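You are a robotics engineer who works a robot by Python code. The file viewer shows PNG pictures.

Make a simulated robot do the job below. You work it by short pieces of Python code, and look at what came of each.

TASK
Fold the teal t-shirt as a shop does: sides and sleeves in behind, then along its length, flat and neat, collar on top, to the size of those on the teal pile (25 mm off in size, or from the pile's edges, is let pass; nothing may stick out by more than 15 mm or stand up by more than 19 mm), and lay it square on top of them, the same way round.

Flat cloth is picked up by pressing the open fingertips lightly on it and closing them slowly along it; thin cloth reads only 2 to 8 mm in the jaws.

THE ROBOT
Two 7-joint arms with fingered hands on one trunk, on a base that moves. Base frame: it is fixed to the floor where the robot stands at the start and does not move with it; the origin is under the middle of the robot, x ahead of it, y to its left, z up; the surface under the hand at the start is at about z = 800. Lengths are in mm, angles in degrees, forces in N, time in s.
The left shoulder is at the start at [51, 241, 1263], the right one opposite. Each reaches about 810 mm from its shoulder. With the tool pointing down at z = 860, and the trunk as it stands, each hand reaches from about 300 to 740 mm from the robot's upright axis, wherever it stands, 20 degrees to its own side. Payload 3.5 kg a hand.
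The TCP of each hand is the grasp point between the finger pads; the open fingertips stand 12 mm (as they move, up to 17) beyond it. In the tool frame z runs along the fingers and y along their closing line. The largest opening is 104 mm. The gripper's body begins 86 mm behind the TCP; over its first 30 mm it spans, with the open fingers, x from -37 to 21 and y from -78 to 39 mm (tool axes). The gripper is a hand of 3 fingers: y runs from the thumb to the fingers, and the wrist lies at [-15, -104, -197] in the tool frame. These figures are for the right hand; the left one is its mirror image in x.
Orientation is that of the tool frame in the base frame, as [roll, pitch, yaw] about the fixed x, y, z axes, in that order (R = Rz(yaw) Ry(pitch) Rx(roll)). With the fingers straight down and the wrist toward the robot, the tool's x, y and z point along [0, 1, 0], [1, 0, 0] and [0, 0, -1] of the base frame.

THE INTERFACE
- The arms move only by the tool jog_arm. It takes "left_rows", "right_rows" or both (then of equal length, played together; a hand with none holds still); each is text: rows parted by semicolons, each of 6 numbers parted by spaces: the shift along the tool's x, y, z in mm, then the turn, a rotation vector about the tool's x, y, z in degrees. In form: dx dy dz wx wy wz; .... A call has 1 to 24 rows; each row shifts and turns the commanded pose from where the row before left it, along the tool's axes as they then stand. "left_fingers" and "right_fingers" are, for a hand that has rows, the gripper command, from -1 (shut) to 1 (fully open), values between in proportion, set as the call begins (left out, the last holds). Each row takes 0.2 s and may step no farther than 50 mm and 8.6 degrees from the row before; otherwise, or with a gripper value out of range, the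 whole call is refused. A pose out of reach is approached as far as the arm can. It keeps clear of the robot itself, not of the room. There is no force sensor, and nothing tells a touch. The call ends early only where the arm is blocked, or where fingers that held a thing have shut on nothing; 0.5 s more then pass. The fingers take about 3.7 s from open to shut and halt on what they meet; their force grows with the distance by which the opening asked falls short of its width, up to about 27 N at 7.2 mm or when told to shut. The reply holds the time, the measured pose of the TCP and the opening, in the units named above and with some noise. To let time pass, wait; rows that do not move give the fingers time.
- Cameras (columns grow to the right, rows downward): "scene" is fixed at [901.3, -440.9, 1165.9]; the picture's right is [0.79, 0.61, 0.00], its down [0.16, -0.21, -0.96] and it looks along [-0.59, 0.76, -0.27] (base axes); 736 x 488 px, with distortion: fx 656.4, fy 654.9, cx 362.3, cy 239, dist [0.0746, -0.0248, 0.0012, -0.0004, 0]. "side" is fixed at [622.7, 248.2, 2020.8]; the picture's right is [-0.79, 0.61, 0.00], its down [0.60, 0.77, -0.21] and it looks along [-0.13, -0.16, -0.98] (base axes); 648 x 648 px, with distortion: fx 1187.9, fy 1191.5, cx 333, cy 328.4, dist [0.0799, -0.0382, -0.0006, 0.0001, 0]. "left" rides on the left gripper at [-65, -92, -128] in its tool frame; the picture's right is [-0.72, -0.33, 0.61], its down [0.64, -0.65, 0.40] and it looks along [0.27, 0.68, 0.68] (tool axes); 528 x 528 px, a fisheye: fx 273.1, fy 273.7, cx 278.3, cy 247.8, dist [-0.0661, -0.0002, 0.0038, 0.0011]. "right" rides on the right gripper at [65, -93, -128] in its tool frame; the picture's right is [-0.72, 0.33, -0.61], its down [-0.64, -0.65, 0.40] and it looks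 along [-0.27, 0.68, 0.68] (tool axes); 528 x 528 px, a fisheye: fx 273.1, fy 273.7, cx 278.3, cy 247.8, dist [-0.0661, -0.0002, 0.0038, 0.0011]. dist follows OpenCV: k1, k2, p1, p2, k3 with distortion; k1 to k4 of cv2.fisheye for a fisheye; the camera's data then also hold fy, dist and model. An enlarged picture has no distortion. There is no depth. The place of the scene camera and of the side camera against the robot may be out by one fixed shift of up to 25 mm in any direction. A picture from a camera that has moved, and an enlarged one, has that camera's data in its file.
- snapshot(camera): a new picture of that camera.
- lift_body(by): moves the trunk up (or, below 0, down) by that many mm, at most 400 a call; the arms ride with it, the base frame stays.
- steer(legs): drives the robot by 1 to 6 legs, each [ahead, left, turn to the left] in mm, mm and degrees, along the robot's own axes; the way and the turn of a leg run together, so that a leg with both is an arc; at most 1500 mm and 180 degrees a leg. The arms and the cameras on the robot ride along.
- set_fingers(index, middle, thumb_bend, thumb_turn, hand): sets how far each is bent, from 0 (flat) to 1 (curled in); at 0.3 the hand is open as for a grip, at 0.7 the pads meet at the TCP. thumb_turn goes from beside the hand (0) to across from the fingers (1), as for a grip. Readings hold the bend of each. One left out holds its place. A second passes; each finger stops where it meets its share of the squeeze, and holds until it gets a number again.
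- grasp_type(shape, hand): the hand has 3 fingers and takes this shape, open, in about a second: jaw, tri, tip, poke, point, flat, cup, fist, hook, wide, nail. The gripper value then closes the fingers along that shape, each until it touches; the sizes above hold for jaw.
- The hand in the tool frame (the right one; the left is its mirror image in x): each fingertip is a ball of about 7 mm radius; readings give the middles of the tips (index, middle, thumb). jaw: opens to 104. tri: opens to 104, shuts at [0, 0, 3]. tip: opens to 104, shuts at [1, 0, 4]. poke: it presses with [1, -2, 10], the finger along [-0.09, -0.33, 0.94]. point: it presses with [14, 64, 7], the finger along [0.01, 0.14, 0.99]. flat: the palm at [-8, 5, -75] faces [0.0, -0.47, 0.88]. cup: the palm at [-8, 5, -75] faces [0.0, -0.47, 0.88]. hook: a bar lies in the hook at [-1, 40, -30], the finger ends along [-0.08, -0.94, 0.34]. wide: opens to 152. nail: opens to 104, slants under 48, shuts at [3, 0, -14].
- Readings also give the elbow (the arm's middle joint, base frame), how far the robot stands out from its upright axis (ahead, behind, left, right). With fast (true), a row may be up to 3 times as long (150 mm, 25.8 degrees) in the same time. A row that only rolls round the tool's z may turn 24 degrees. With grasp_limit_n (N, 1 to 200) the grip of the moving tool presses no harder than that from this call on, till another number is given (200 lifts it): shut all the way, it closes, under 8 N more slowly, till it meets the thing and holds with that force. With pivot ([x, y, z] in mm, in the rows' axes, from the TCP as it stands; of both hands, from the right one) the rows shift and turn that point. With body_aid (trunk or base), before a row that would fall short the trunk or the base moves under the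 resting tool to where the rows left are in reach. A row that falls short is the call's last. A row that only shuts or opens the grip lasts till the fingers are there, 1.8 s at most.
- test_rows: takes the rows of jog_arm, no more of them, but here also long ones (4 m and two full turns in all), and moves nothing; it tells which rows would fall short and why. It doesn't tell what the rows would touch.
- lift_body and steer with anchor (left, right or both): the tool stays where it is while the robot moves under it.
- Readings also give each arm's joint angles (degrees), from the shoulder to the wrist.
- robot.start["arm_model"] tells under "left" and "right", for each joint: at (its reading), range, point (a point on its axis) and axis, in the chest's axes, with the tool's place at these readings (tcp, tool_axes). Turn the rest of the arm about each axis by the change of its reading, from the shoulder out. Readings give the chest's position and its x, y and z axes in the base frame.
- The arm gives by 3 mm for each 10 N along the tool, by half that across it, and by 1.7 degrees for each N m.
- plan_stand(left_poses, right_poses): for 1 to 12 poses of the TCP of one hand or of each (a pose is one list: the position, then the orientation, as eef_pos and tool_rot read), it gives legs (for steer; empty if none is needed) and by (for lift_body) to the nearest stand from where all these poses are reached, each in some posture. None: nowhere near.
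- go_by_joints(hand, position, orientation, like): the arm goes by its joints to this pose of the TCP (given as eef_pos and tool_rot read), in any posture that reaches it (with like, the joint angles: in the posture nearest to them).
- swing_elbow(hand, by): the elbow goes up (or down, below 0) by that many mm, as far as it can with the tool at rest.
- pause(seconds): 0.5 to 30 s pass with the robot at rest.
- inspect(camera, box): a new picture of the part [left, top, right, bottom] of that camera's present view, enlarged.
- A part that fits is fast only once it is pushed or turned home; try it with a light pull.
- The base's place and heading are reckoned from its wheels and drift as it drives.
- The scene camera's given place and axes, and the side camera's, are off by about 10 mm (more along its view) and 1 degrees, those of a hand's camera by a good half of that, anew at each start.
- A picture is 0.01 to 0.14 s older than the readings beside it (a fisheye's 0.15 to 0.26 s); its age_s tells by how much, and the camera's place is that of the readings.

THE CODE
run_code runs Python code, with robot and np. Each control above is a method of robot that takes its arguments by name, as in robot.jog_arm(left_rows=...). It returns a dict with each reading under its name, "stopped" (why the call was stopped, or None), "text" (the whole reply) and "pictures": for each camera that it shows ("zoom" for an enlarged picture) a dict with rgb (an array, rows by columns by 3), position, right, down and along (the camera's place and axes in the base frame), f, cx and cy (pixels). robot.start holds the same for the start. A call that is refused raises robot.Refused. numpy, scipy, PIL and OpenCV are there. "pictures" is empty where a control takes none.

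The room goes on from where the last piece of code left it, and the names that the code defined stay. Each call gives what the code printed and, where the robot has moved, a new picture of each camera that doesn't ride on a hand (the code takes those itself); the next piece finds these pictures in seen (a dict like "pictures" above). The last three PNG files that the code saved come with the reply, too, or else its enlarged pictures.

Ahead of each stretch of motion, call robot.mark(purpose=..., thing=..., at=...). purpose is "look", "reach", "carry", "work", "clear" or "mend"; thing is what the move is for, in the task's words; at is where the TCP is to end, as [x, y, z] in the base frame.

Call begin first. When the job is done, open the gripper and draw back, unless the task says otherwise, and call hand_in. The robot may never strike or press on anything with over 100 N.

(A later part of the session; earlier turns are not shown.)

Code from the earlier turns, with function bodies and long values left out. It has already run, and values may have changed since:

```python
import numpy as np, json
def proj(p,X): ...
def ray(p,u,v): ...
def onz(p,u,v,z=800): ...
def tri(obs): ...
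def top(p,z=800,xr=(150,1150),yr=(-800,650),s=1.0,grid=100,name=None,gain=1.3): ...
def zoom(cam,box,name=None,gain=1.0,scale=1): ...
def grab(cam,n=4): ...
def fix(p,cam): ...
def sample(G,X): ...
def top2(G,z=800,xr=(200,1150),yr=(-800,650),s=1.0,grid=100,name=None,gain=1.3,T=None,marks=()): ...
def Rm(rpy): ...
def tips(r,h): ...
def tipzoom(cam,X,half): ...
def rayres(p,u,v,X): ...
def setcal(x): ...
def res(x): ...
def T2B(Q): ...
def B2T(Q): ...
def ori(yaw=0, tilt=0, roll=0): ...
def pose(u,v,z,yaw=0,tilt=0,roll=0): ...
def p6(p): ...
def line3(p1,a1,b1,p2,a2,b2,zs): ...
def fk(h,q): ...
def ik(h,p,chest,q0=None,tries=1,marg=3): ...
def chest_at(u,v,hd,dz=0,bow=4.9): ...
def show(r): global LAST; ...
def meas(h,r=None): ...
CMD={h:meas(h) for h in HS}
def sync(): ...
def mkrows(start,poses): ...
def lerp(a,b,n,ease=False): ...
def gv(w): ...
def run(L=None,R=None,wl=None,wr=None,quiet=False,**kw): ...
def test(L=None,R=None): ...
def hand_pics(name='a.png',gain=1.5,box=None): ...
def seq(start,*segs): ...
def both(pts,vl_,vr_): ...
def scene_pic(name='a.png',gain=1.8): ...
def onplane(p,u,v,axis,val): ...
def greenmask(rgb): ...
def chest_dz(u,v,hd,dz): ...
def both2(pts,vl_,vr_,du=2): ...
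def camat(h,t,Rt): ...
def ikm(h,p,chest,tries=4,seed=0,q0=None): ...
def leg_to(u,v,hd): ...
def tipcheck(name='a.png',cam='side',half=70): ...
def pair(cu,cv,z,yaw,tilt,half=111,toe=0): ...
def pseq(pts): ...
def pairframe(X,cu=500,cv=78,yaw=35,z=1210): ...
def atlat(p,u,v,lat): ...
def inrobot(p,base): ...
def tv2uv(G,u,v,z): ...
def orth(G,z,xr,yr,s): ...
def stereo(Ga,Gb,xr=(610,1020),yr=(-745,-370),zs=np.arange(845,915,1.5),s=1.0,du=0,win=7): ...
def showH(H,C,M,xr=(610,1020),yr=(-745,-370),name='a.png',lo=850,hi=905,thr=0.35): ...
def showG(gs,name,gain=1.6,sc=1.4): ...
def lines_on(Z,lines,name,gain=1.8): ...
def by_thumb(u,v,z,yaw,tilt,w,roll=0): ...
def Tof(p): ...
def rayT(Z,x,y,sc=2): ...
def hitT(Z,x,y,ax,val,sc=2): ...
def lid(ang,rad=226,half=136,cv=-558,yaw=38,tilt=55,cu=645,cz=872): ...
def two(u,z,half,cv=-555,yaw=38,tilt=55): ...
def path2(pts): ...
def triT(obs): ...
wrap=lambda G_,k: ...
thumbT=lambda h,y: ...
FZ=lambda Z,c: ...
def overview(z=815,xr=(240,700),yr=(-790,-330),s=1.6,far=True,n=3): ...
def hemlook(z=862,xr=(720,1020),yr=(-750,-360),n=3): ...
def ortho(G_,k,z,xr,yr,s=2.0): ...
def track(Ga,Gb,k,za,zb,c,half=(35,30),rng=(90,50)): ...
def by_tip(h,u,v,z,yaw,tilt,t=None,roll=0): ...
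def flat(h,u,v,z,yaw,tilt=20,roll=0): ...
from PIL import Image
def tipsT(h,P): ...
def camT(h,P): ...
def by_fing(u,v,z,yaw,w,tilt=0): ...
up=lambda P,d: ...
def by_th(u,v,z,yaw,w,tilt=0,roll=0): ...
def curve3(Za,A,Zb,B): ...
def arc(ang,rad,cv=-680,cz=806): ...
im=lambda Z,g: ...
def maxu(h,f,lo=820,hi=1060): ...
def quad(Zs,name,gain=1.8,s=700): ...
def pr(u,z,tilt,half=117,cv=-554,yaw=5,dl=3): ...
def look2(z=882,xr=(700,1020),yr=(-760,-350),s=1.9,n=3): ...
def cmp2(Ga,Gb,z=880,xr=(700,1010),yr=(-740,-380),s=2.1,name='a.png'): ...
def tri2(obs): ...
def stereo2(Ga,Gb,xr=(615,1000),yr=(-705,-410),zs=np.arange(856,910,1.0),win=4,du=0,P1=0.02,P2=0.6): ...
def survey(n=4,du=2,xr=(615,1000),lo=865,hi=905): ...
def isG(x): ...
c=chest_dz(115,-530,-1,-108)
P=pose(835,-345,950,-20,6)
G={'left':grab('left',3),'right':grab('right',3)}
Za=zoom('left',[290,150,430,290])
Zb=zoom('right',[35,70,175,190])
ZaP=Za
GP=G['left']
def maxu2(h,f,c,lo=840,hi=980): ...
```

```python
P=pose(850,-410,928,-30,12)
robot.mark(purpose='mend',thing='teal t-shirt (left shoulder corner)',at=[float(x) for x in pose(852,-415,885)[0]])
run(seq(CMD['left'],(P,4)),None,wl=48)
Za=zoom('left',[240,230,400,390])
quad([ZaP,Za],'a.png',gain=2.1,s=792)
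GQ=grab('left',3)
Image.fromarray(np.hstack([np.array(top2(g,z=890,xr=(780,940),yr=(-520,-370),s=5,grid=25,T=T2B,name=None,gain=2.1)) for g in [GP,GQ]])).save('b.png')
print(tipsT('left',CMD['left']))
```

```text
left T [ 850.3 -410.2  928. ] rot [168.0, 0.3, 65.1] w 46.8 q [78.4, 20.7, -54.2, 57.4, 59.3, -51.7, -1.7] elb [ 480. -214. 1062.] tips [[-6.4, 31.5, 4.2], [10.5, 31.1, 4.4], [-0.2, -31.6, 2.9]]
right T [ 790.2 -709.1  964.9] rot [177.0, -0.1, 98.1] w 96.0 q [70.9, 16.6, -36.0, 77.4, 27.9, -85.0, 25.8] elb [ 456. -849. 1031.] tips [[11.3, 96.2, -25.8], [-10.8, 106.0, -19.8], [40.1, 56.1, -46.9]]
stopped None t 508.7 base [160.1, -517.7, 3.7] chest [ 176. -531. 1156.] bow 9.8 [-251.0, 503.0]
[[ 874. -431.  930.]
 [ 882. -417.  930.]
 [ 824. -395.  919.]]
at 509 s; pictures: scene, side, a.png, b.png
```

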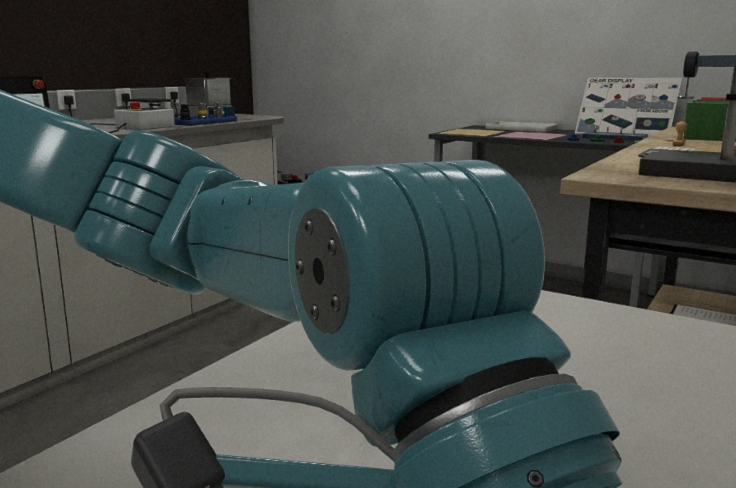

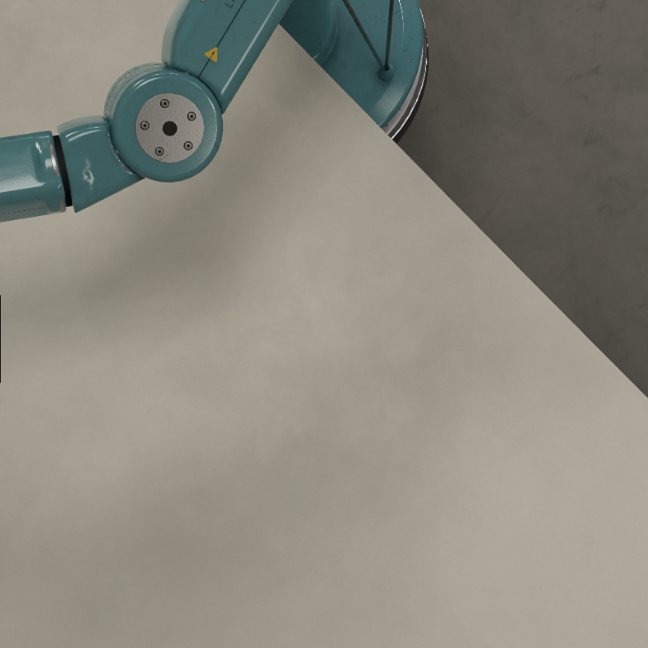

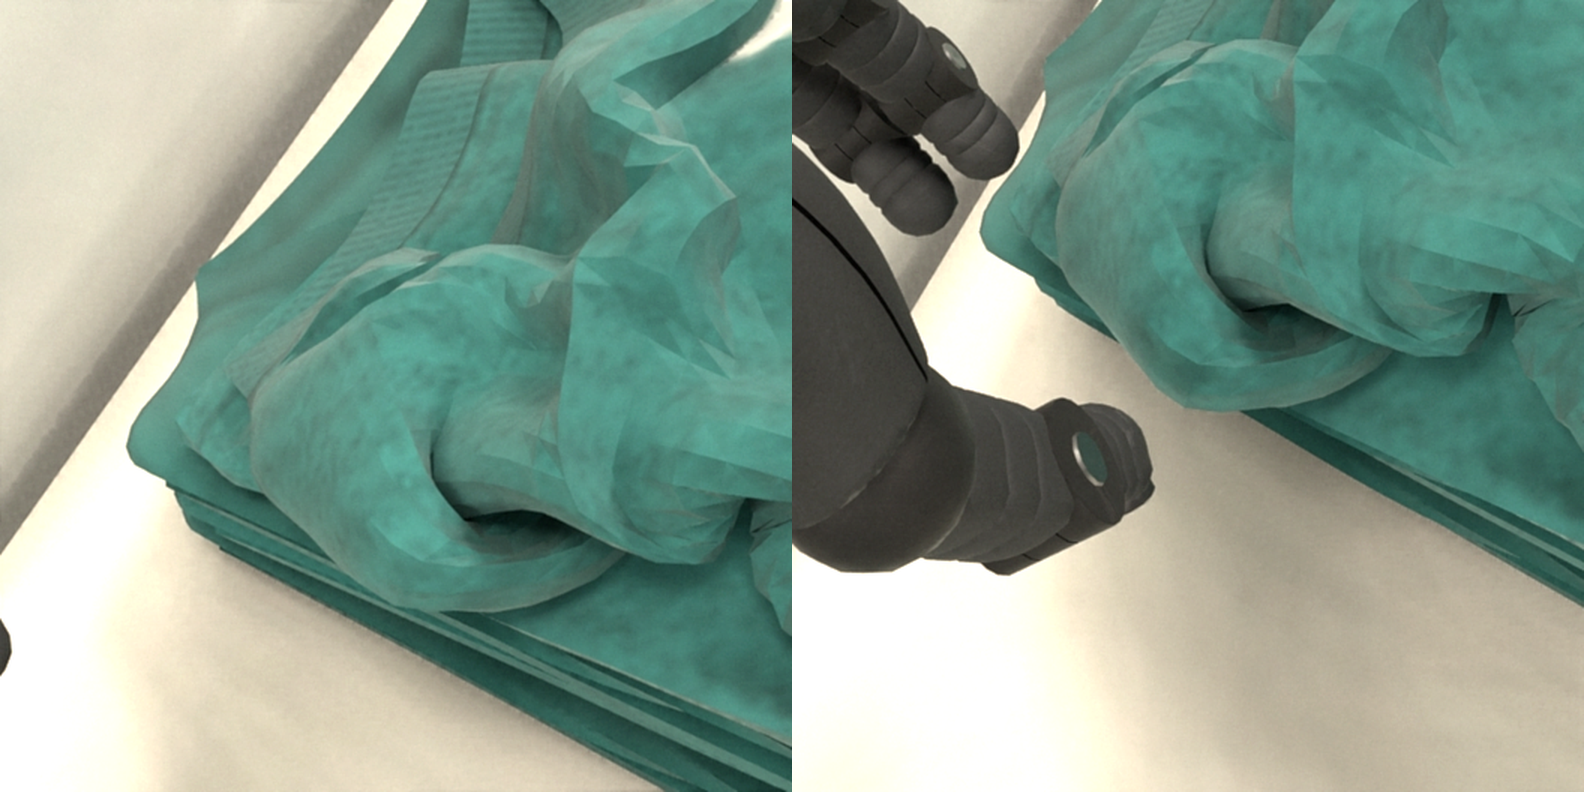

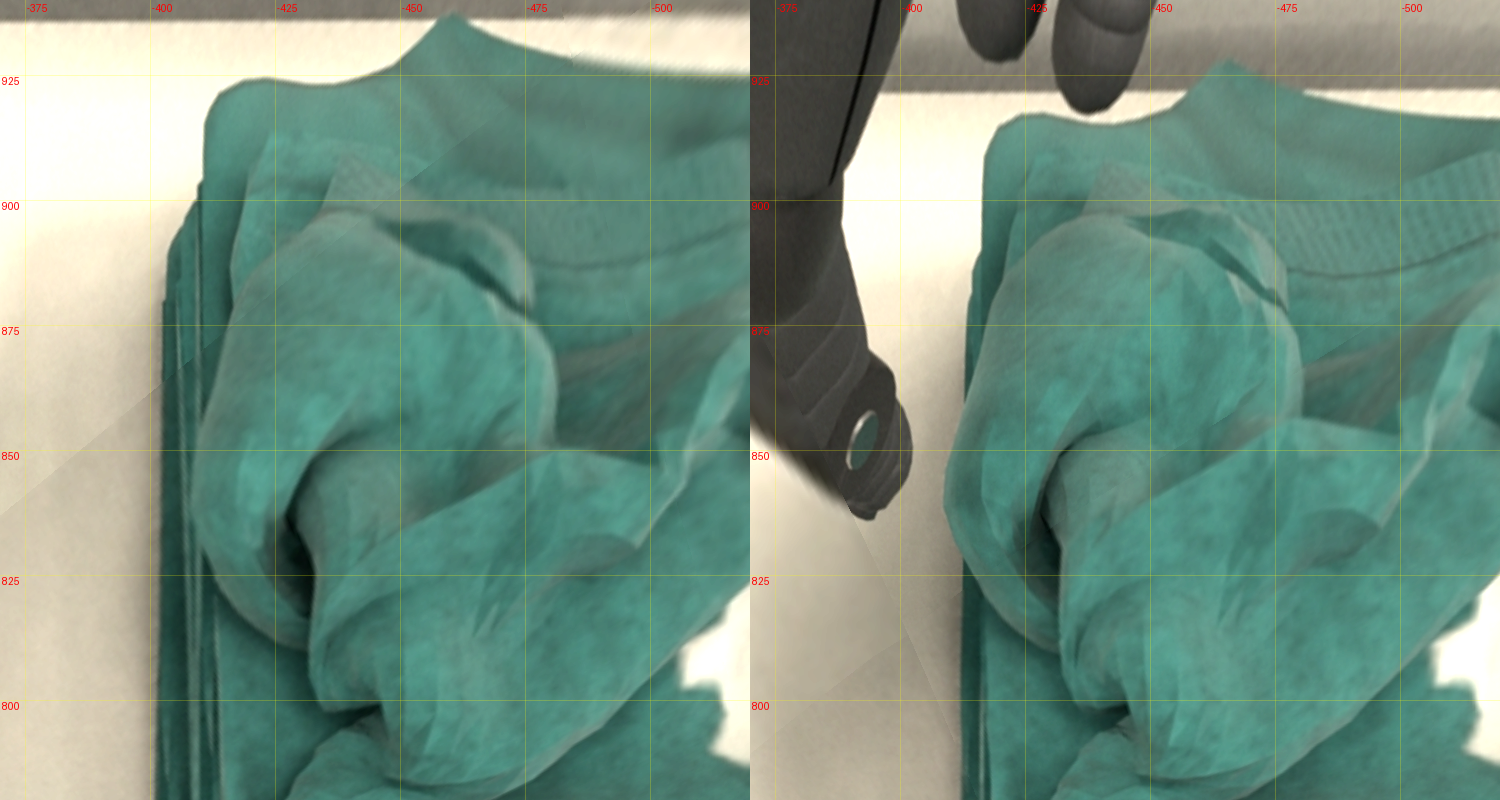

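```python
P=pose(852,-419,887,-30,12)
run(seq(CMD['left'],(pose(851,-416,908,-30,12),2),(P,3)),None,wl=54)
Za=zoom('left',[240,220,400,380])
Zb=zoom('right',[35,70,145,170])
quad([Za,Zb],'a.png',gain=2.1,s=792)
print(tipsT('left',meas('left')))
```

```text
left T [ 852.2 -418.8  886.1] rot [168.0, 0.3, 65.1] w 52.3 q [75.3, 18.1, -54.6, 53.1, 58.3, -46.9, -3.8] elb [ 477. -227. 1046.] tips [[-5.8, 32.8, 4.1], [10.7, 33.1, 3.6], [0.7, -34.7, 2.9]]
right T [ 790.3 -709.3  964.7] rot [177.0, -0.1, 98.1] w 96.0 q [70.9, 16.6, -36.0, 77.4, 27.9, -85.0, 25.8] elb [ 456. -850. 1031.] tips [[11.3, 96.2, -25.8], [-10.8, 106.0, -19.8], [40.1, 56.1, -46.9]]
stopped None t 510.1 base [160.2, -517.7, 3.7] chest [ 176. -532. 1156.] bow 9.8 [-251.0, 503.0]
[[ 878. -440.  889.]
 [ 886. -426.  889.]
 [ 824. -402.  876.]]
at 510 s; pictures: scene, side, a.png
```

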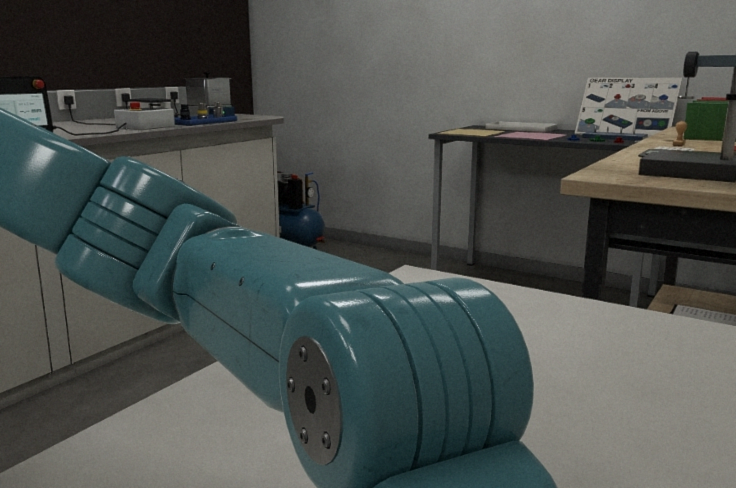

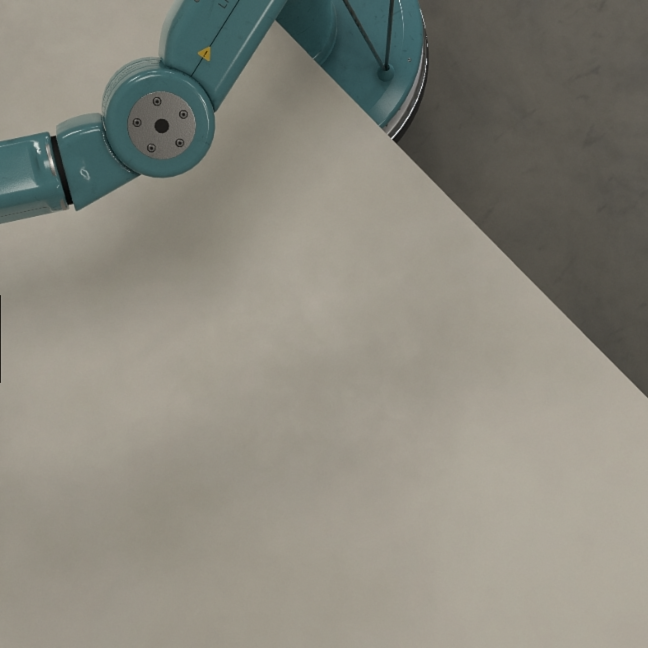

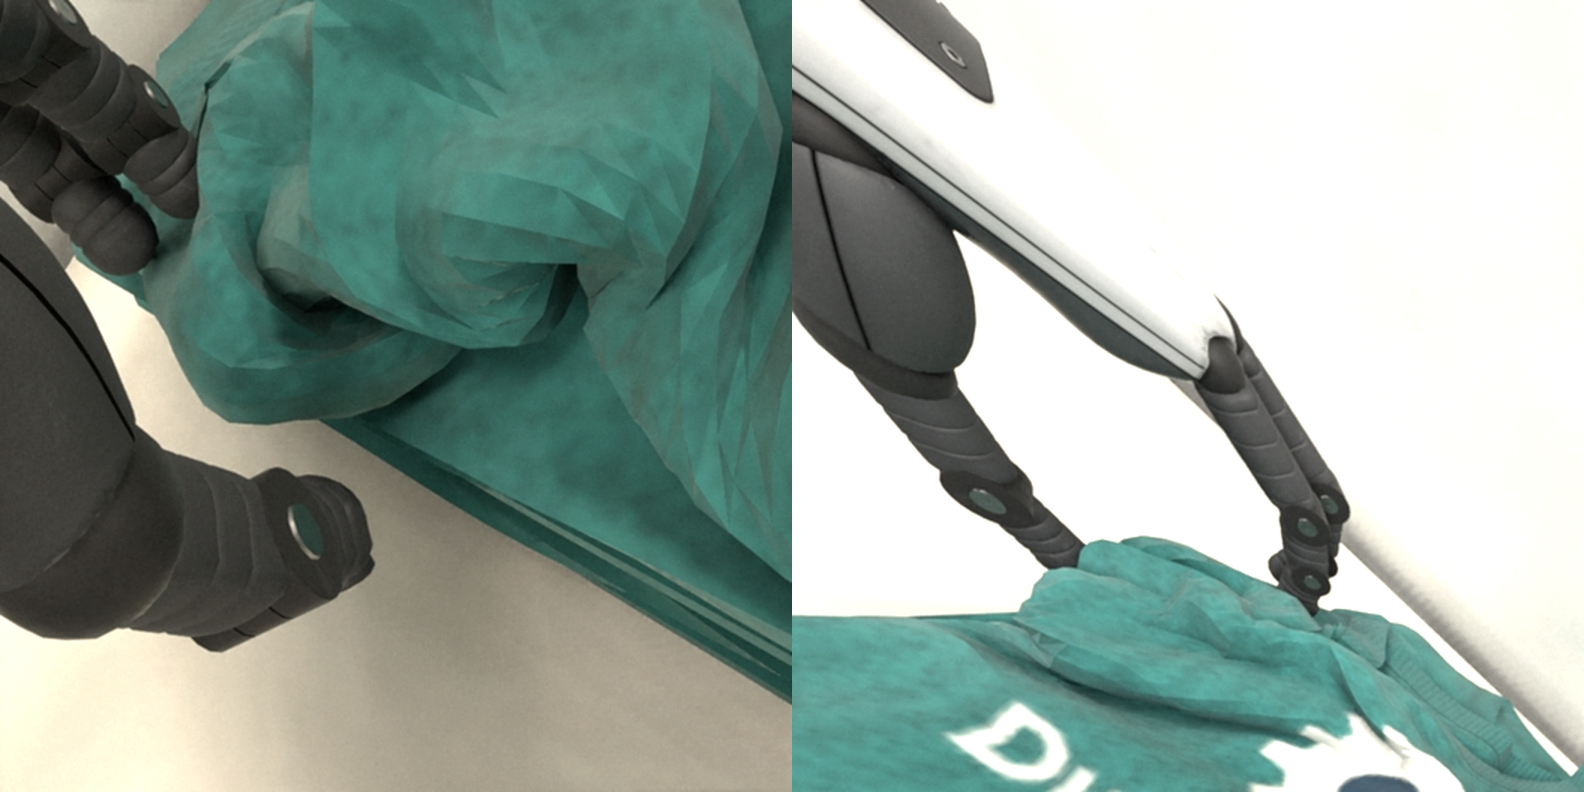

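```python
P=pose(859,-422,887,-30,12)
run(seq(CMD['left'],(P,10)),None,wl=0,grasp_limit_n=18)
Za=zoom('left',[240,220,400,380])
Zb=zoom('right',[35,70,145,170])
quad([Za,Zb],'a.png',gain=2.1,s=792)
```

```text
left T [ 859.  -421.6  885.8] rot [168.0, 0.3, 65.2] w 0.0 q [76.3, 16.2, -54.3, 49.1, 59.2, -46.1, -6.1] elb [ 482. -237. 1050.] tips [[-4.5, 3.3, 3.4], [12.0, 0.7, 5.1], [0.9, -10.0, 3.9]]
right T [ 790.2 -709.2  964.8] rot [177.0, -0.1, 98.1] w 96.0 q [70.9, 16.6, -36.0, 77.4, 27.9, -85.0, 25.8] elb [ 456. -849. 1031.] tips [[11.3, 96.2, -25.8], [-10.8, 106.0, -19.8], [40.1, 56.1, -46.9]]
stopped None t 515.0 base [160.2, -517.7, 3.7] chest [ 176. -532. 1156.] bow 9.8 [-251.0, 503.0]
at 515 s; pictures: scene, side, a.png
```

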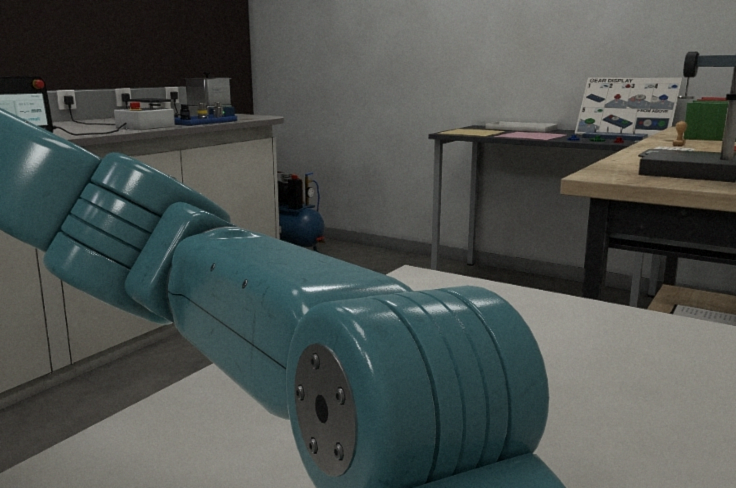

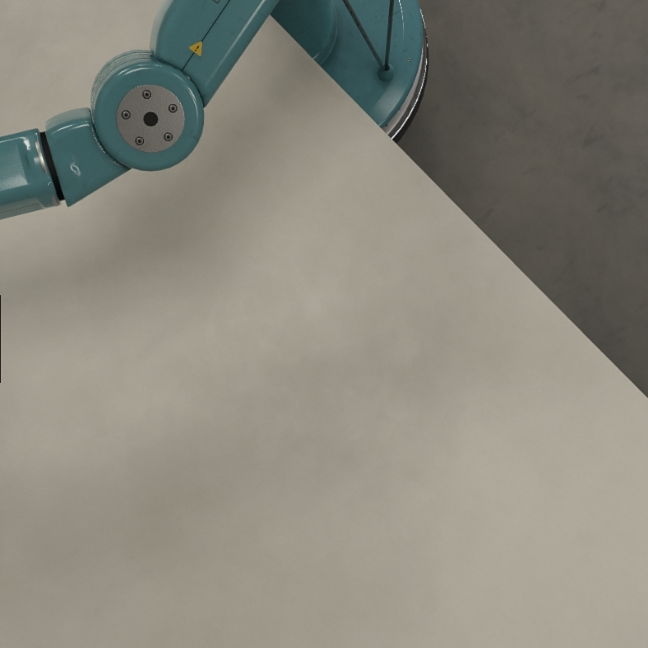

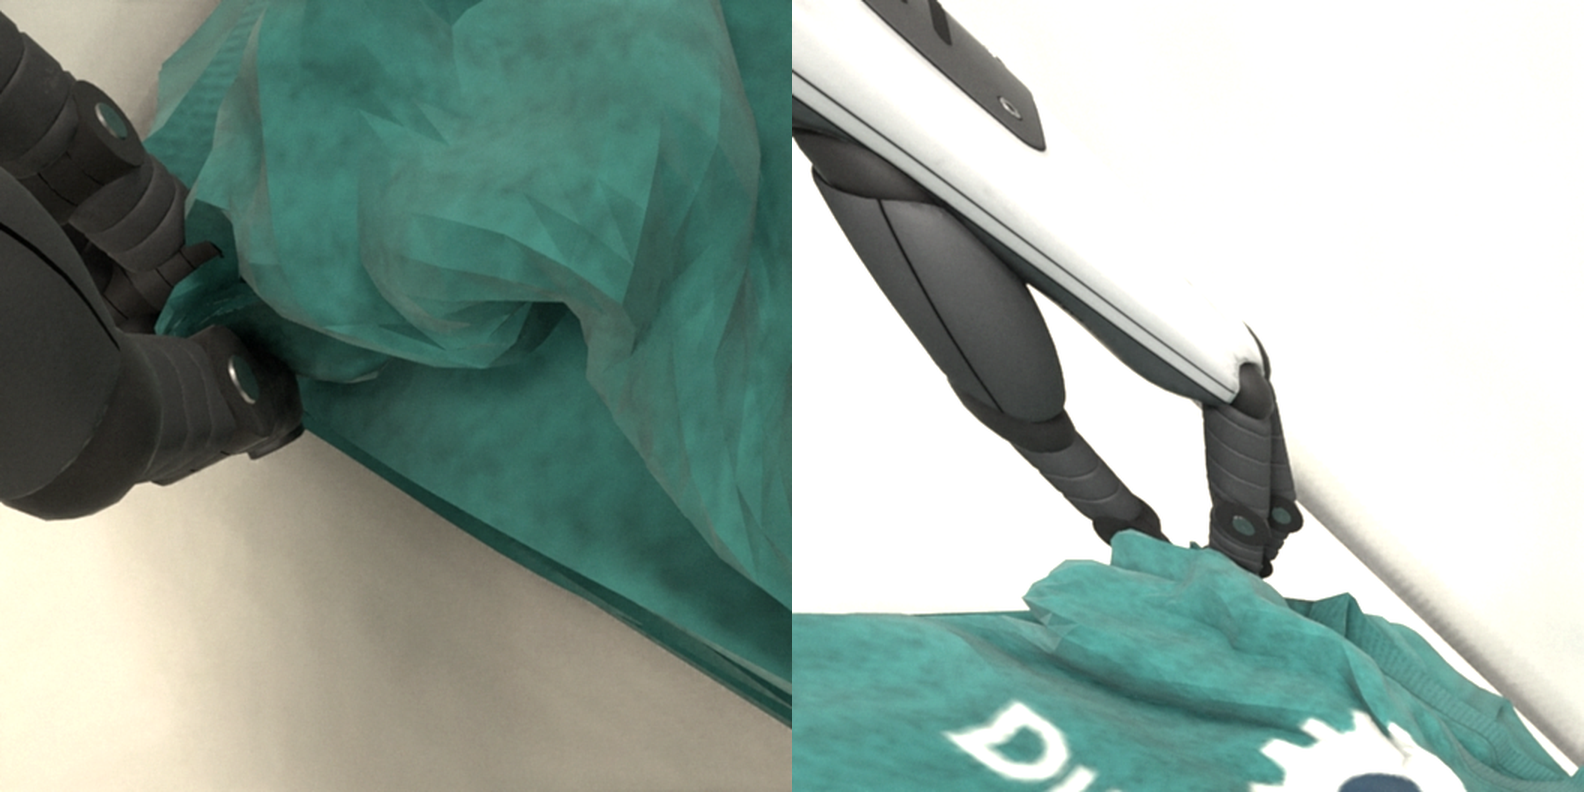

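```python
P=pose(885,-426,922,-22,24)
L=seq(CMD['left'],(pose(862,-422,905,-30,14),3),(P,5))
test(L,None)
robot.mark(purpose='mend',thing='teal t-shirt (left shoulder corner, forward to its place)',at=[float(x) for x in pose(938,-430,885)[0]])
run(L,None)
G={'left':grab('left',3),'right':grab('right',3)}
showG([G],'c.png',gain=1.7,sc=1.5)
Za=zoom('left',[230,210,410,420])
Zb=zoom('right',[45,60,205,200])
quad([Za,Zb],'a.png',gain=2.0,s=792)
```

```text
every row is in reach
left fingertips at the last pose, as now bent (base frame): [[922.0, -350.0, 919.0], [926.0, -333.0, 917.0], [912.0, -341.0, 913.0]]
left T [ 884.2 -426.   921.7] rot [156.1, -0.1, 73.1] w 0.0 q [74.1, 18.3, -54.5, 57.2, 42.8, -37.1, 13.7] elb [ 476. -226. 1041.] tips [[-4.5, 3.3, 3.4], [12.0, 0.7, 5.1], [0.9, -10.0, 3.9]]
right T [ 790.2 -709.3  964.8] rot [177.0, -0.1, 98.1] w 96.0 q [70.8, 16.6, -36.0, 77.3, 27.8, -84.9, 25.8] elb [ 455. -848. 1032.] tips [[11.3, 96.2, -25.8], [-10.8, 106.0, -19.8], [40.1, 56.1, -46.9]]
stopped None t 517.1 base [160.2, -517.7, 3.7] chest [ 176. -532. 1157.] bow 9.8 [-251.0, 503.0]
at 517 s; pictures: scene, side, c.png, a.png
```

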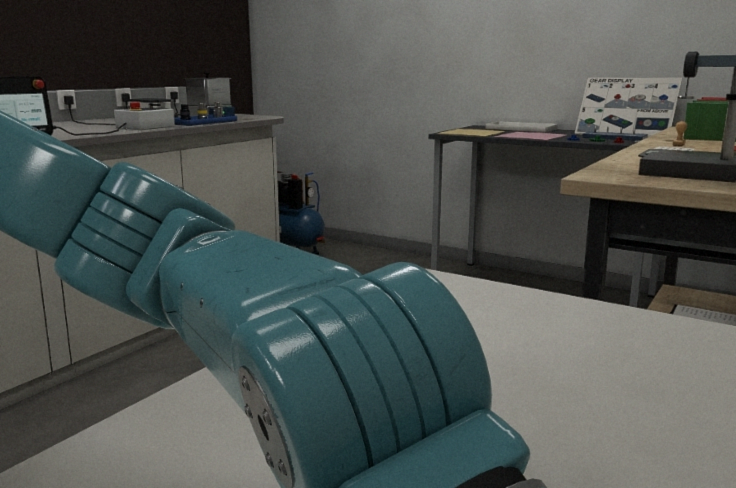

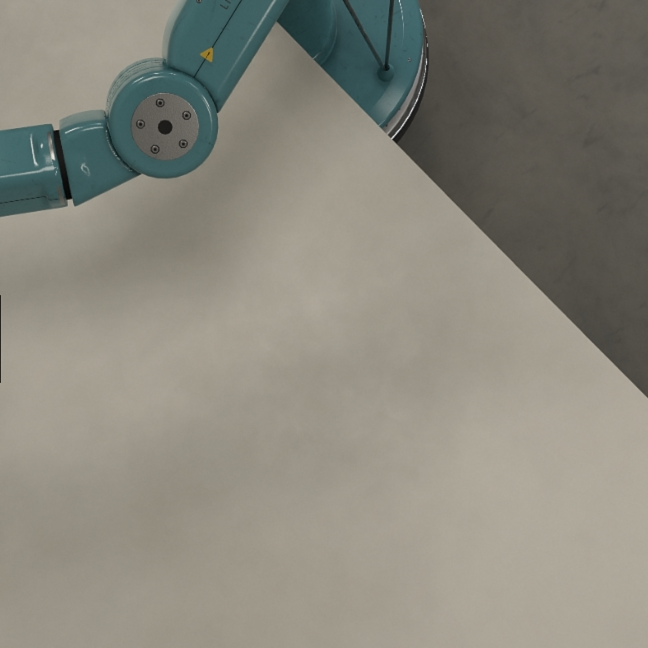

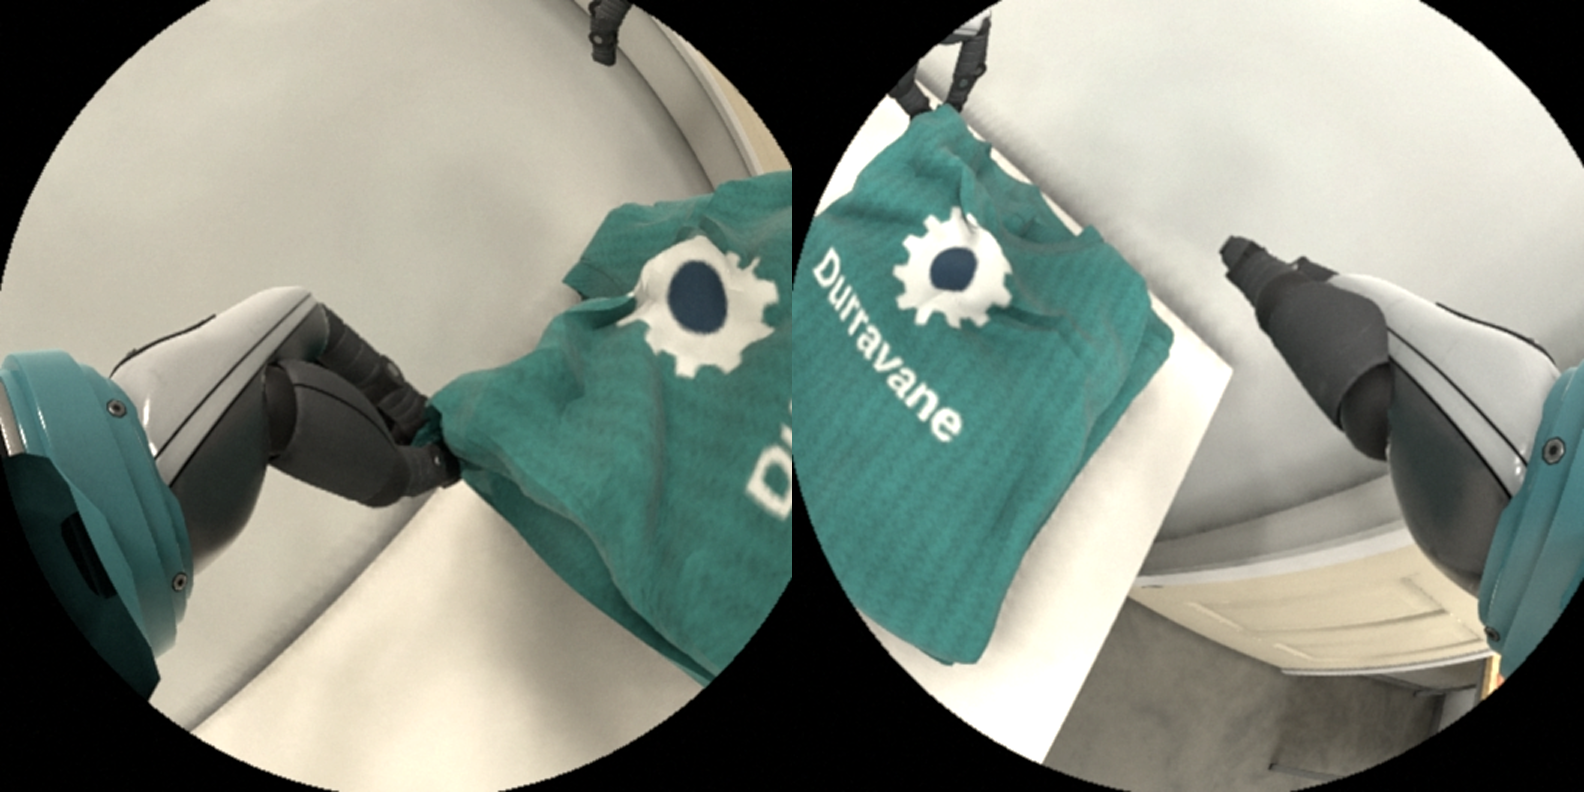

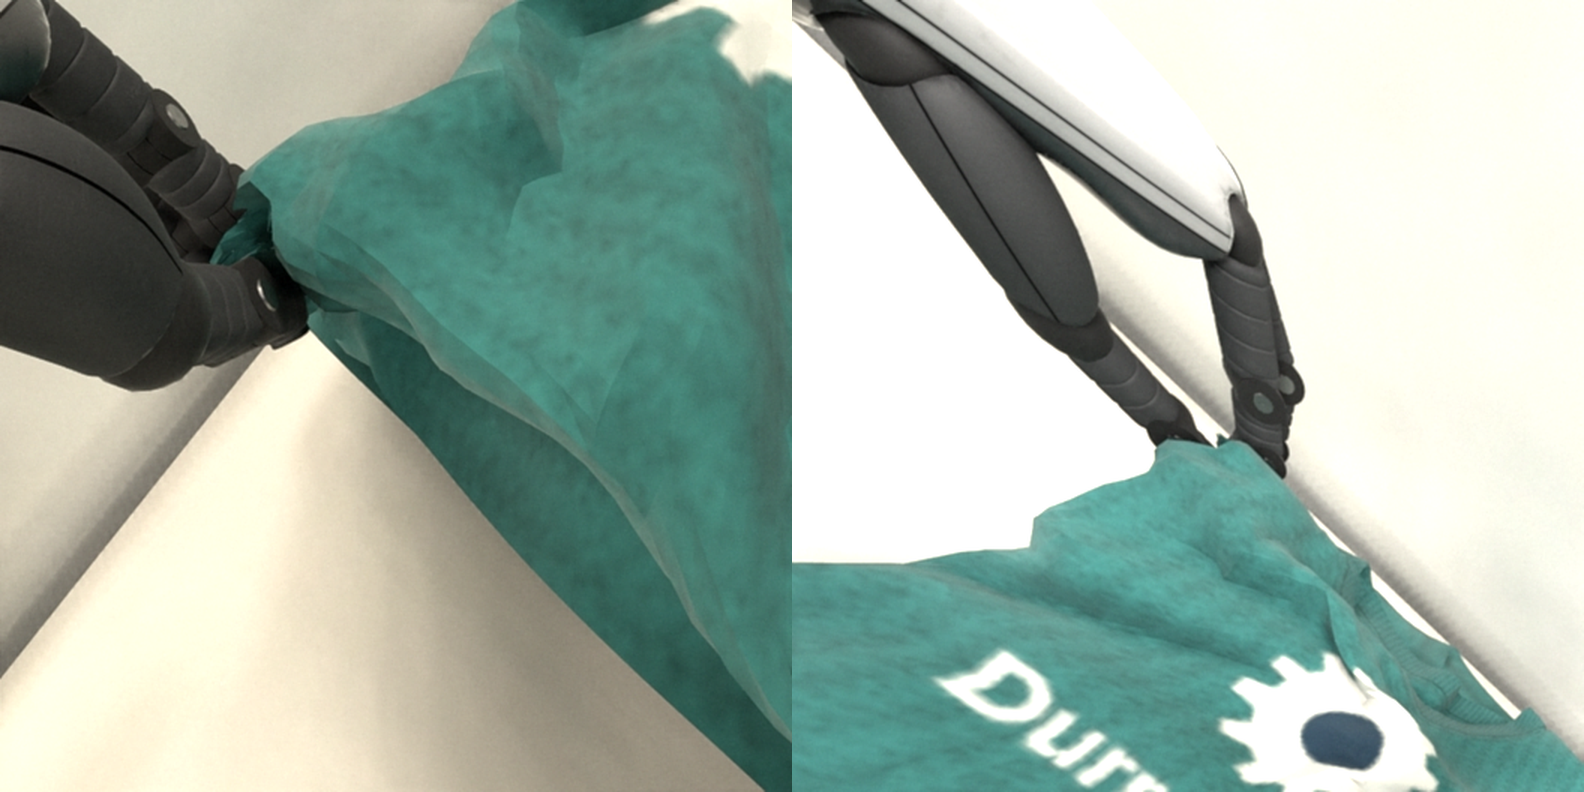

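```python
for yaw in [0,12,25]:
    print(yaw,[(t,maxu2('right',lambda u:pose(u,-640,884,yaw,t),c)) for t in [8,13,18,25,35]])
Image.fromarray(np.hstack([np.array(top2(G[k],z=882,xr=(720,1000),yr=(-720,-390),s=2.4,grid=25,T=T2B,name=None,gain=1.9)) for k in ['left','right']])).save('b.png')
Zb=zoom('right',[140,130,270,320])
Za=zoom('left',[360,100,500,220])
quad([Za,Zb],'a.png',gain=2.0,s=792)
```

```text
0 [(8, 880), (13, 895), (18, 905), (25, 920), (35, 930)]
12 [(8, 880), (13, 895), (18, 905), (25, 920), (35, 930)]
25 [(8, 870), (13, 885), (18, 895), (25, 905), (35, 920)]
at 517 s; pictures: b.png, a.png
```

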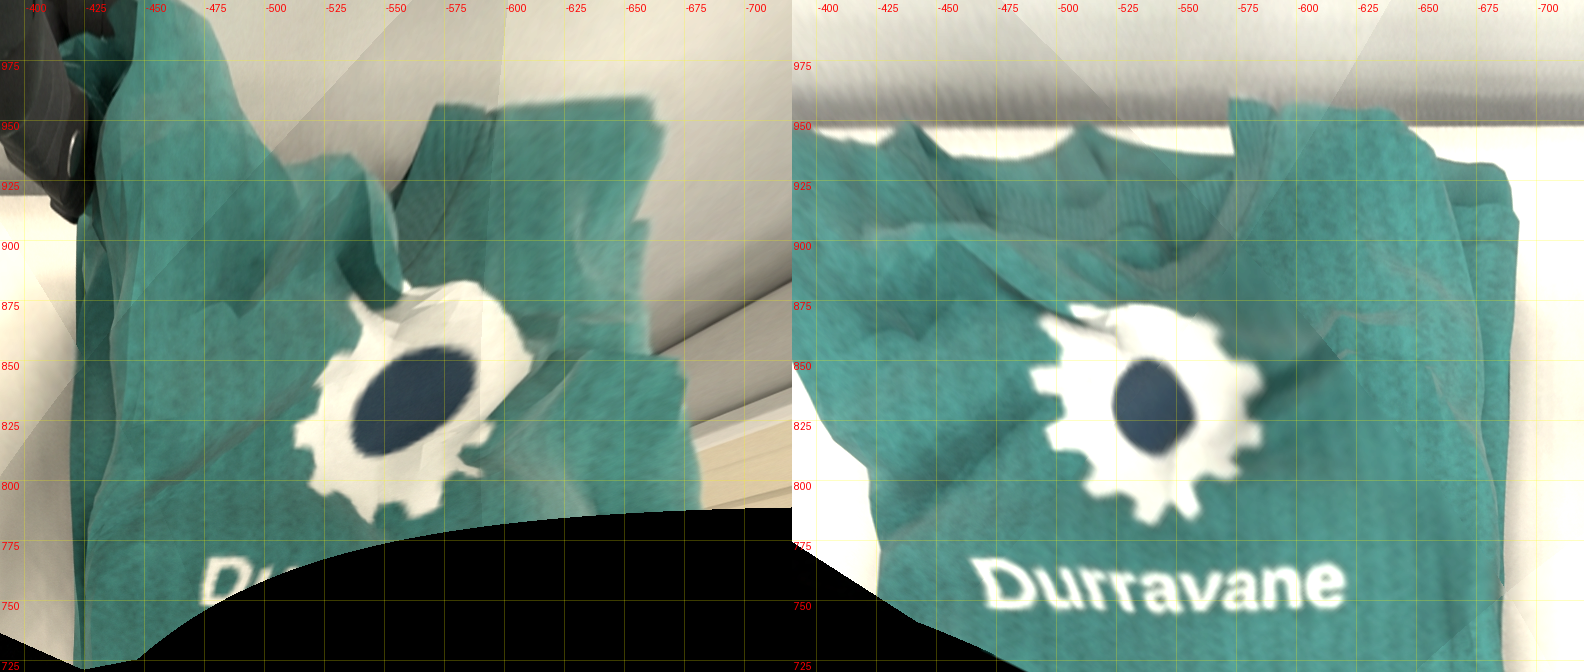

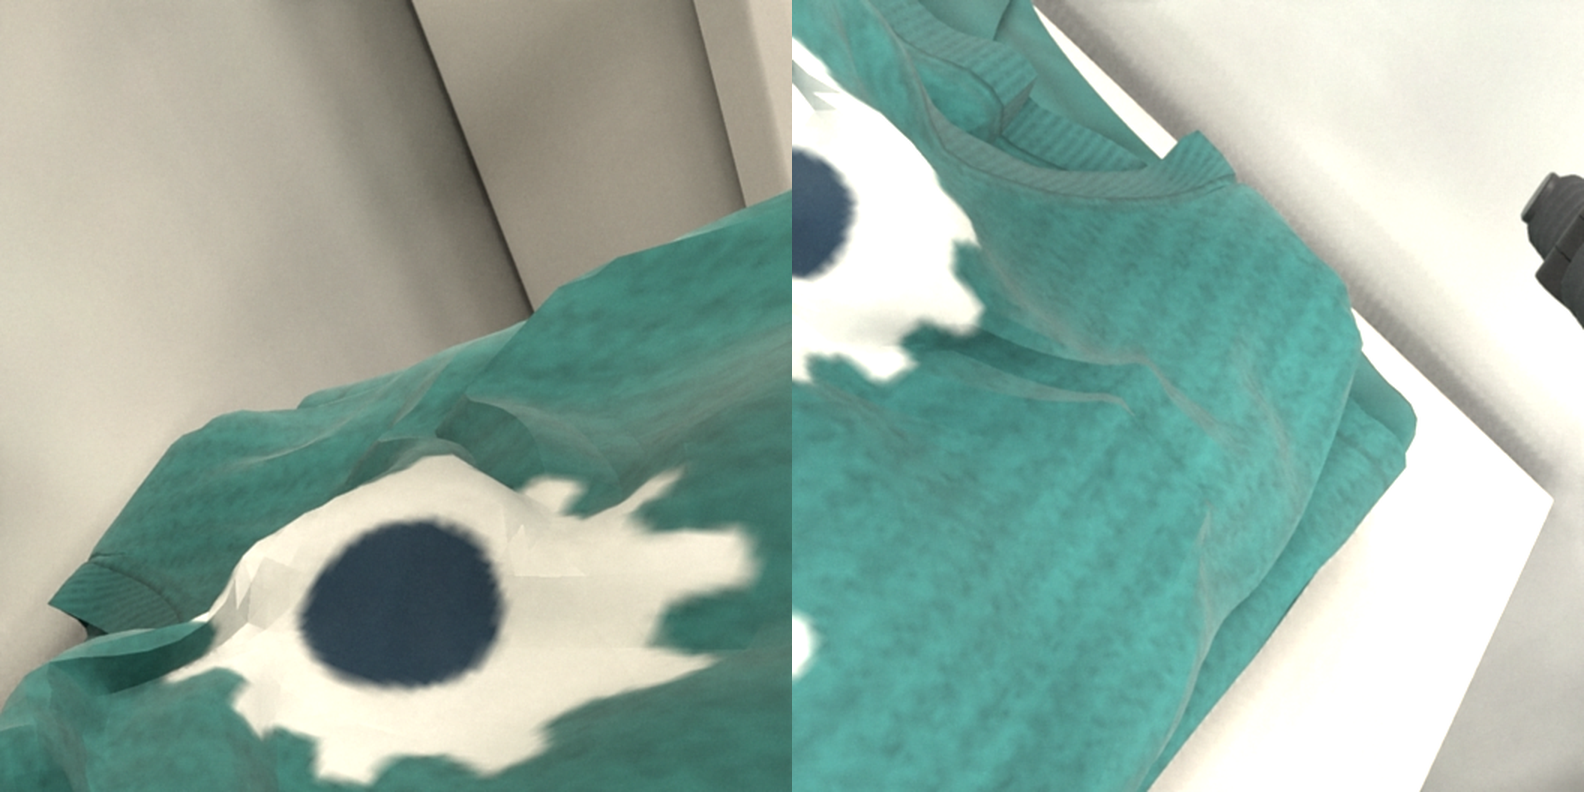

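```python
P=pose(911,-628,885,10,21)
robot.mark(purpose='mend',thing='teal t-shirt (right shoulder)',at=[float(x) for x in P[0]])
r=robot.grasp_type(shape='jaw',hand='right'); LAST=r
R=seq(CMD['right'],(pose(850,-670,955,7,12),5),(pose(905,-632,920,10,21),7),(P,4))
test(None,R)
print(camT('right',P),camT('left',CMD['left']))
run(None,R,wr=30)
Za=zoom('right',[150,210,320,380])
Zb=zoom('left',[340,60,490,210])
quad([Za,Zb],'a.png',gain=2.0,s=792)
print(tipsT('right',meas('right')))
```

```text
every row is in reach
right fingertips at the last pose, as now bent (base frame): [[1018.0, -524.0, 905.0], [1025.0, -539.0, 904.0], [917.0, -550.0, 862.0]]
[ 770. -587.  972.] [ 734. -435. 1002.]
left T [ 884.4 -425.6  921.6] rot [156.1, -0.2, 73.1] w 0.0 q [74.2, 18.2, -54.5, 56.8, 43.1, -37.0, 13.4] elb [ 475. -227. 1042.] tips [[-4.5, 3.3, 3.4], [12.0, 0.7, 5.1], [0.9, -10.0, 3.9]]
right T [ 911.3 -628.9  886.4] rot [159.0, -0.1, 105.1] w 30.7 q [79.7, -5.2, -38.4, 20.5, 23.4, -29.4, 12.7] elb [ 479. -734. 1072.] tips [[5.7, 22.0, 4.3], [-11.1, 21.6, 4.2], [0.6, -22.3, 3.2]]
stopped None t 521.8 base [160.1, -517.7, 3.7] chest [ 175. -532. 1157.] bow 9.8 [-251.0, 503.0]
[[ 932. -619.  890.]
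 [ 935. -636.  890.]
 [ 892. -632.  875.]]
at 522 s; pictures: scene, side, a.png
```

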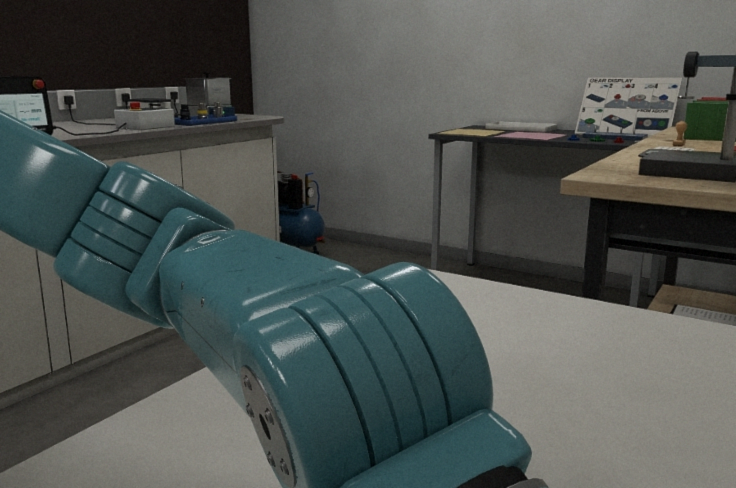

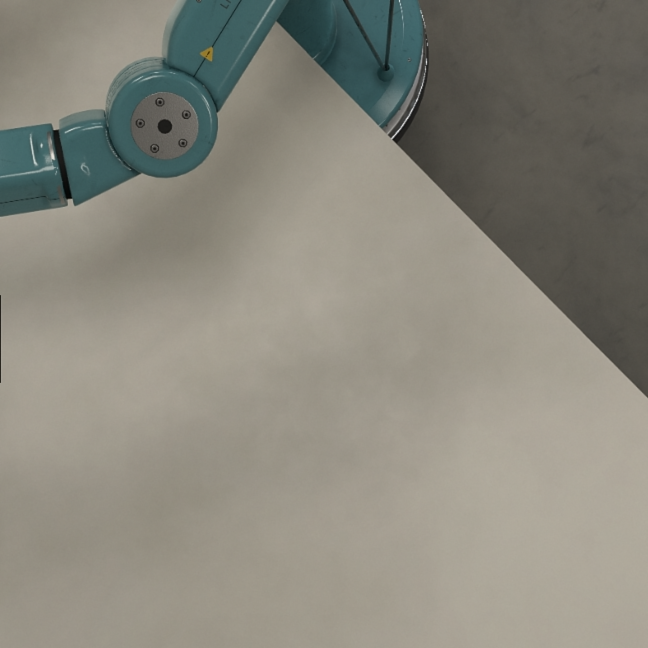

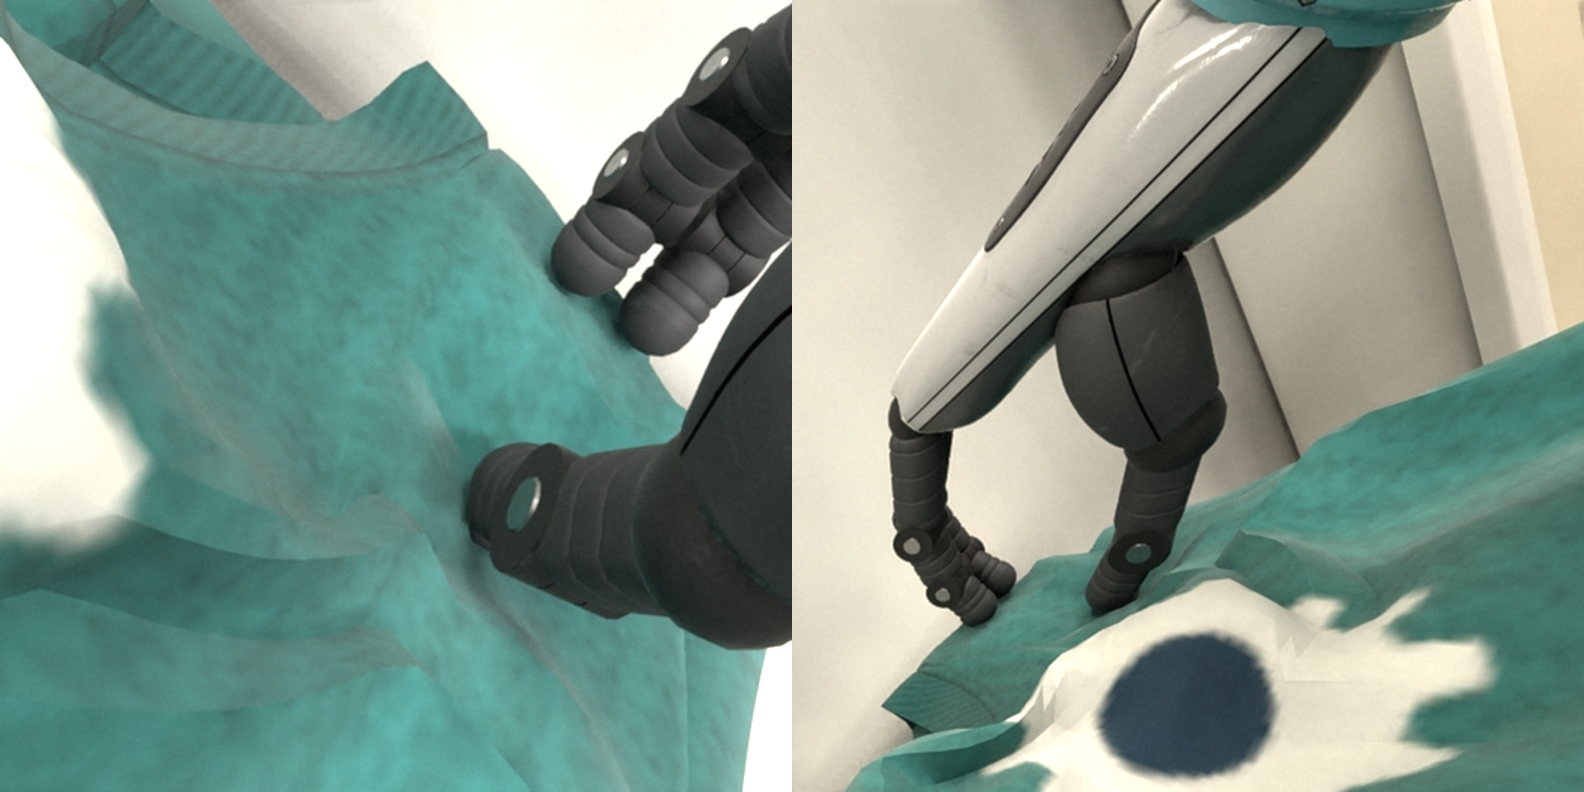

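```python
run(None,seq(CMD['right'],(pose(911,-628,881.5,10,21),9)),wr=0,grasp_limit_n=14)
run(None,seq(CMD['right'],(pose(911,-630,890,10,22),2),(pose(912,-642,896,10,24),2)))
Za=zoom('right',[150,210,320,380])
Zb=zoom('left',[340,60,490,210])
quad([Za,Zb],'a.png',gain=2.0,s=792)
```

```text
left T [ 884.7 -426.   921.3] rot [156.1, -0.1, 73.0] w 0.0 q [74.3, 18.2, -54.5, 57.0, 43.0, -37.1, 13.5] elb [ 475. -227. 1041.] tips [[-4.5, 3.3, 3.4], [12.0, 0.7, 5.1], [0.9, -10.0, 3.9]]
right T [ 911.9 -628.5  881.2] rot [159.0, -0.1, 105.1] w 0.0 q [81.9, -4.8, -51.9, 17.4, 34.3, -26.5, 15.6] elb [ 480. -732. 1078.] tips [[8.0, -0.1, 3.1], [-9.6, -1.1, 3.2], [-1.8, -2.8, 2.4]]
stopped None t 525.7 base [160.2, -517.7, 3.7] chest [ 176. -532. 1156.] bow 9.8 [-251.0, 503.0]
left T [ 884.8 -425.9  921.3] rot [156.1, -0.1, 73.0] w 0.0 q [74.3, 18.2, -54.5, 57.0, 43.0, -37.1, 13.5] elb [ 475. -227. 1041.] tips [[-4.5, 3.3, 3.4], [12.0, 0.7, 5.1], [0.9, -10.0, 3.9]]
right T [ 913.  -642.9  895.9] rot [156.2, 0.1, 105.0] w 0.0 q [78.1, 2.6, -52.8, 33.0, 27.8, -30.7, 24.0] elb [ 476. -771. 1057.] tips [[2.8, 1.6, 3.6], [-10.8, -0.8, 3.9], [-1.5, -4.0, 1.3]]
stopped None t 526.8 base [160.2, -517.7, 3.7] chest [ 176. -532. 1156.] bow 9.8 [-250.0, 504.0]
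at 527 s; pictures: scene, side, a.png
```

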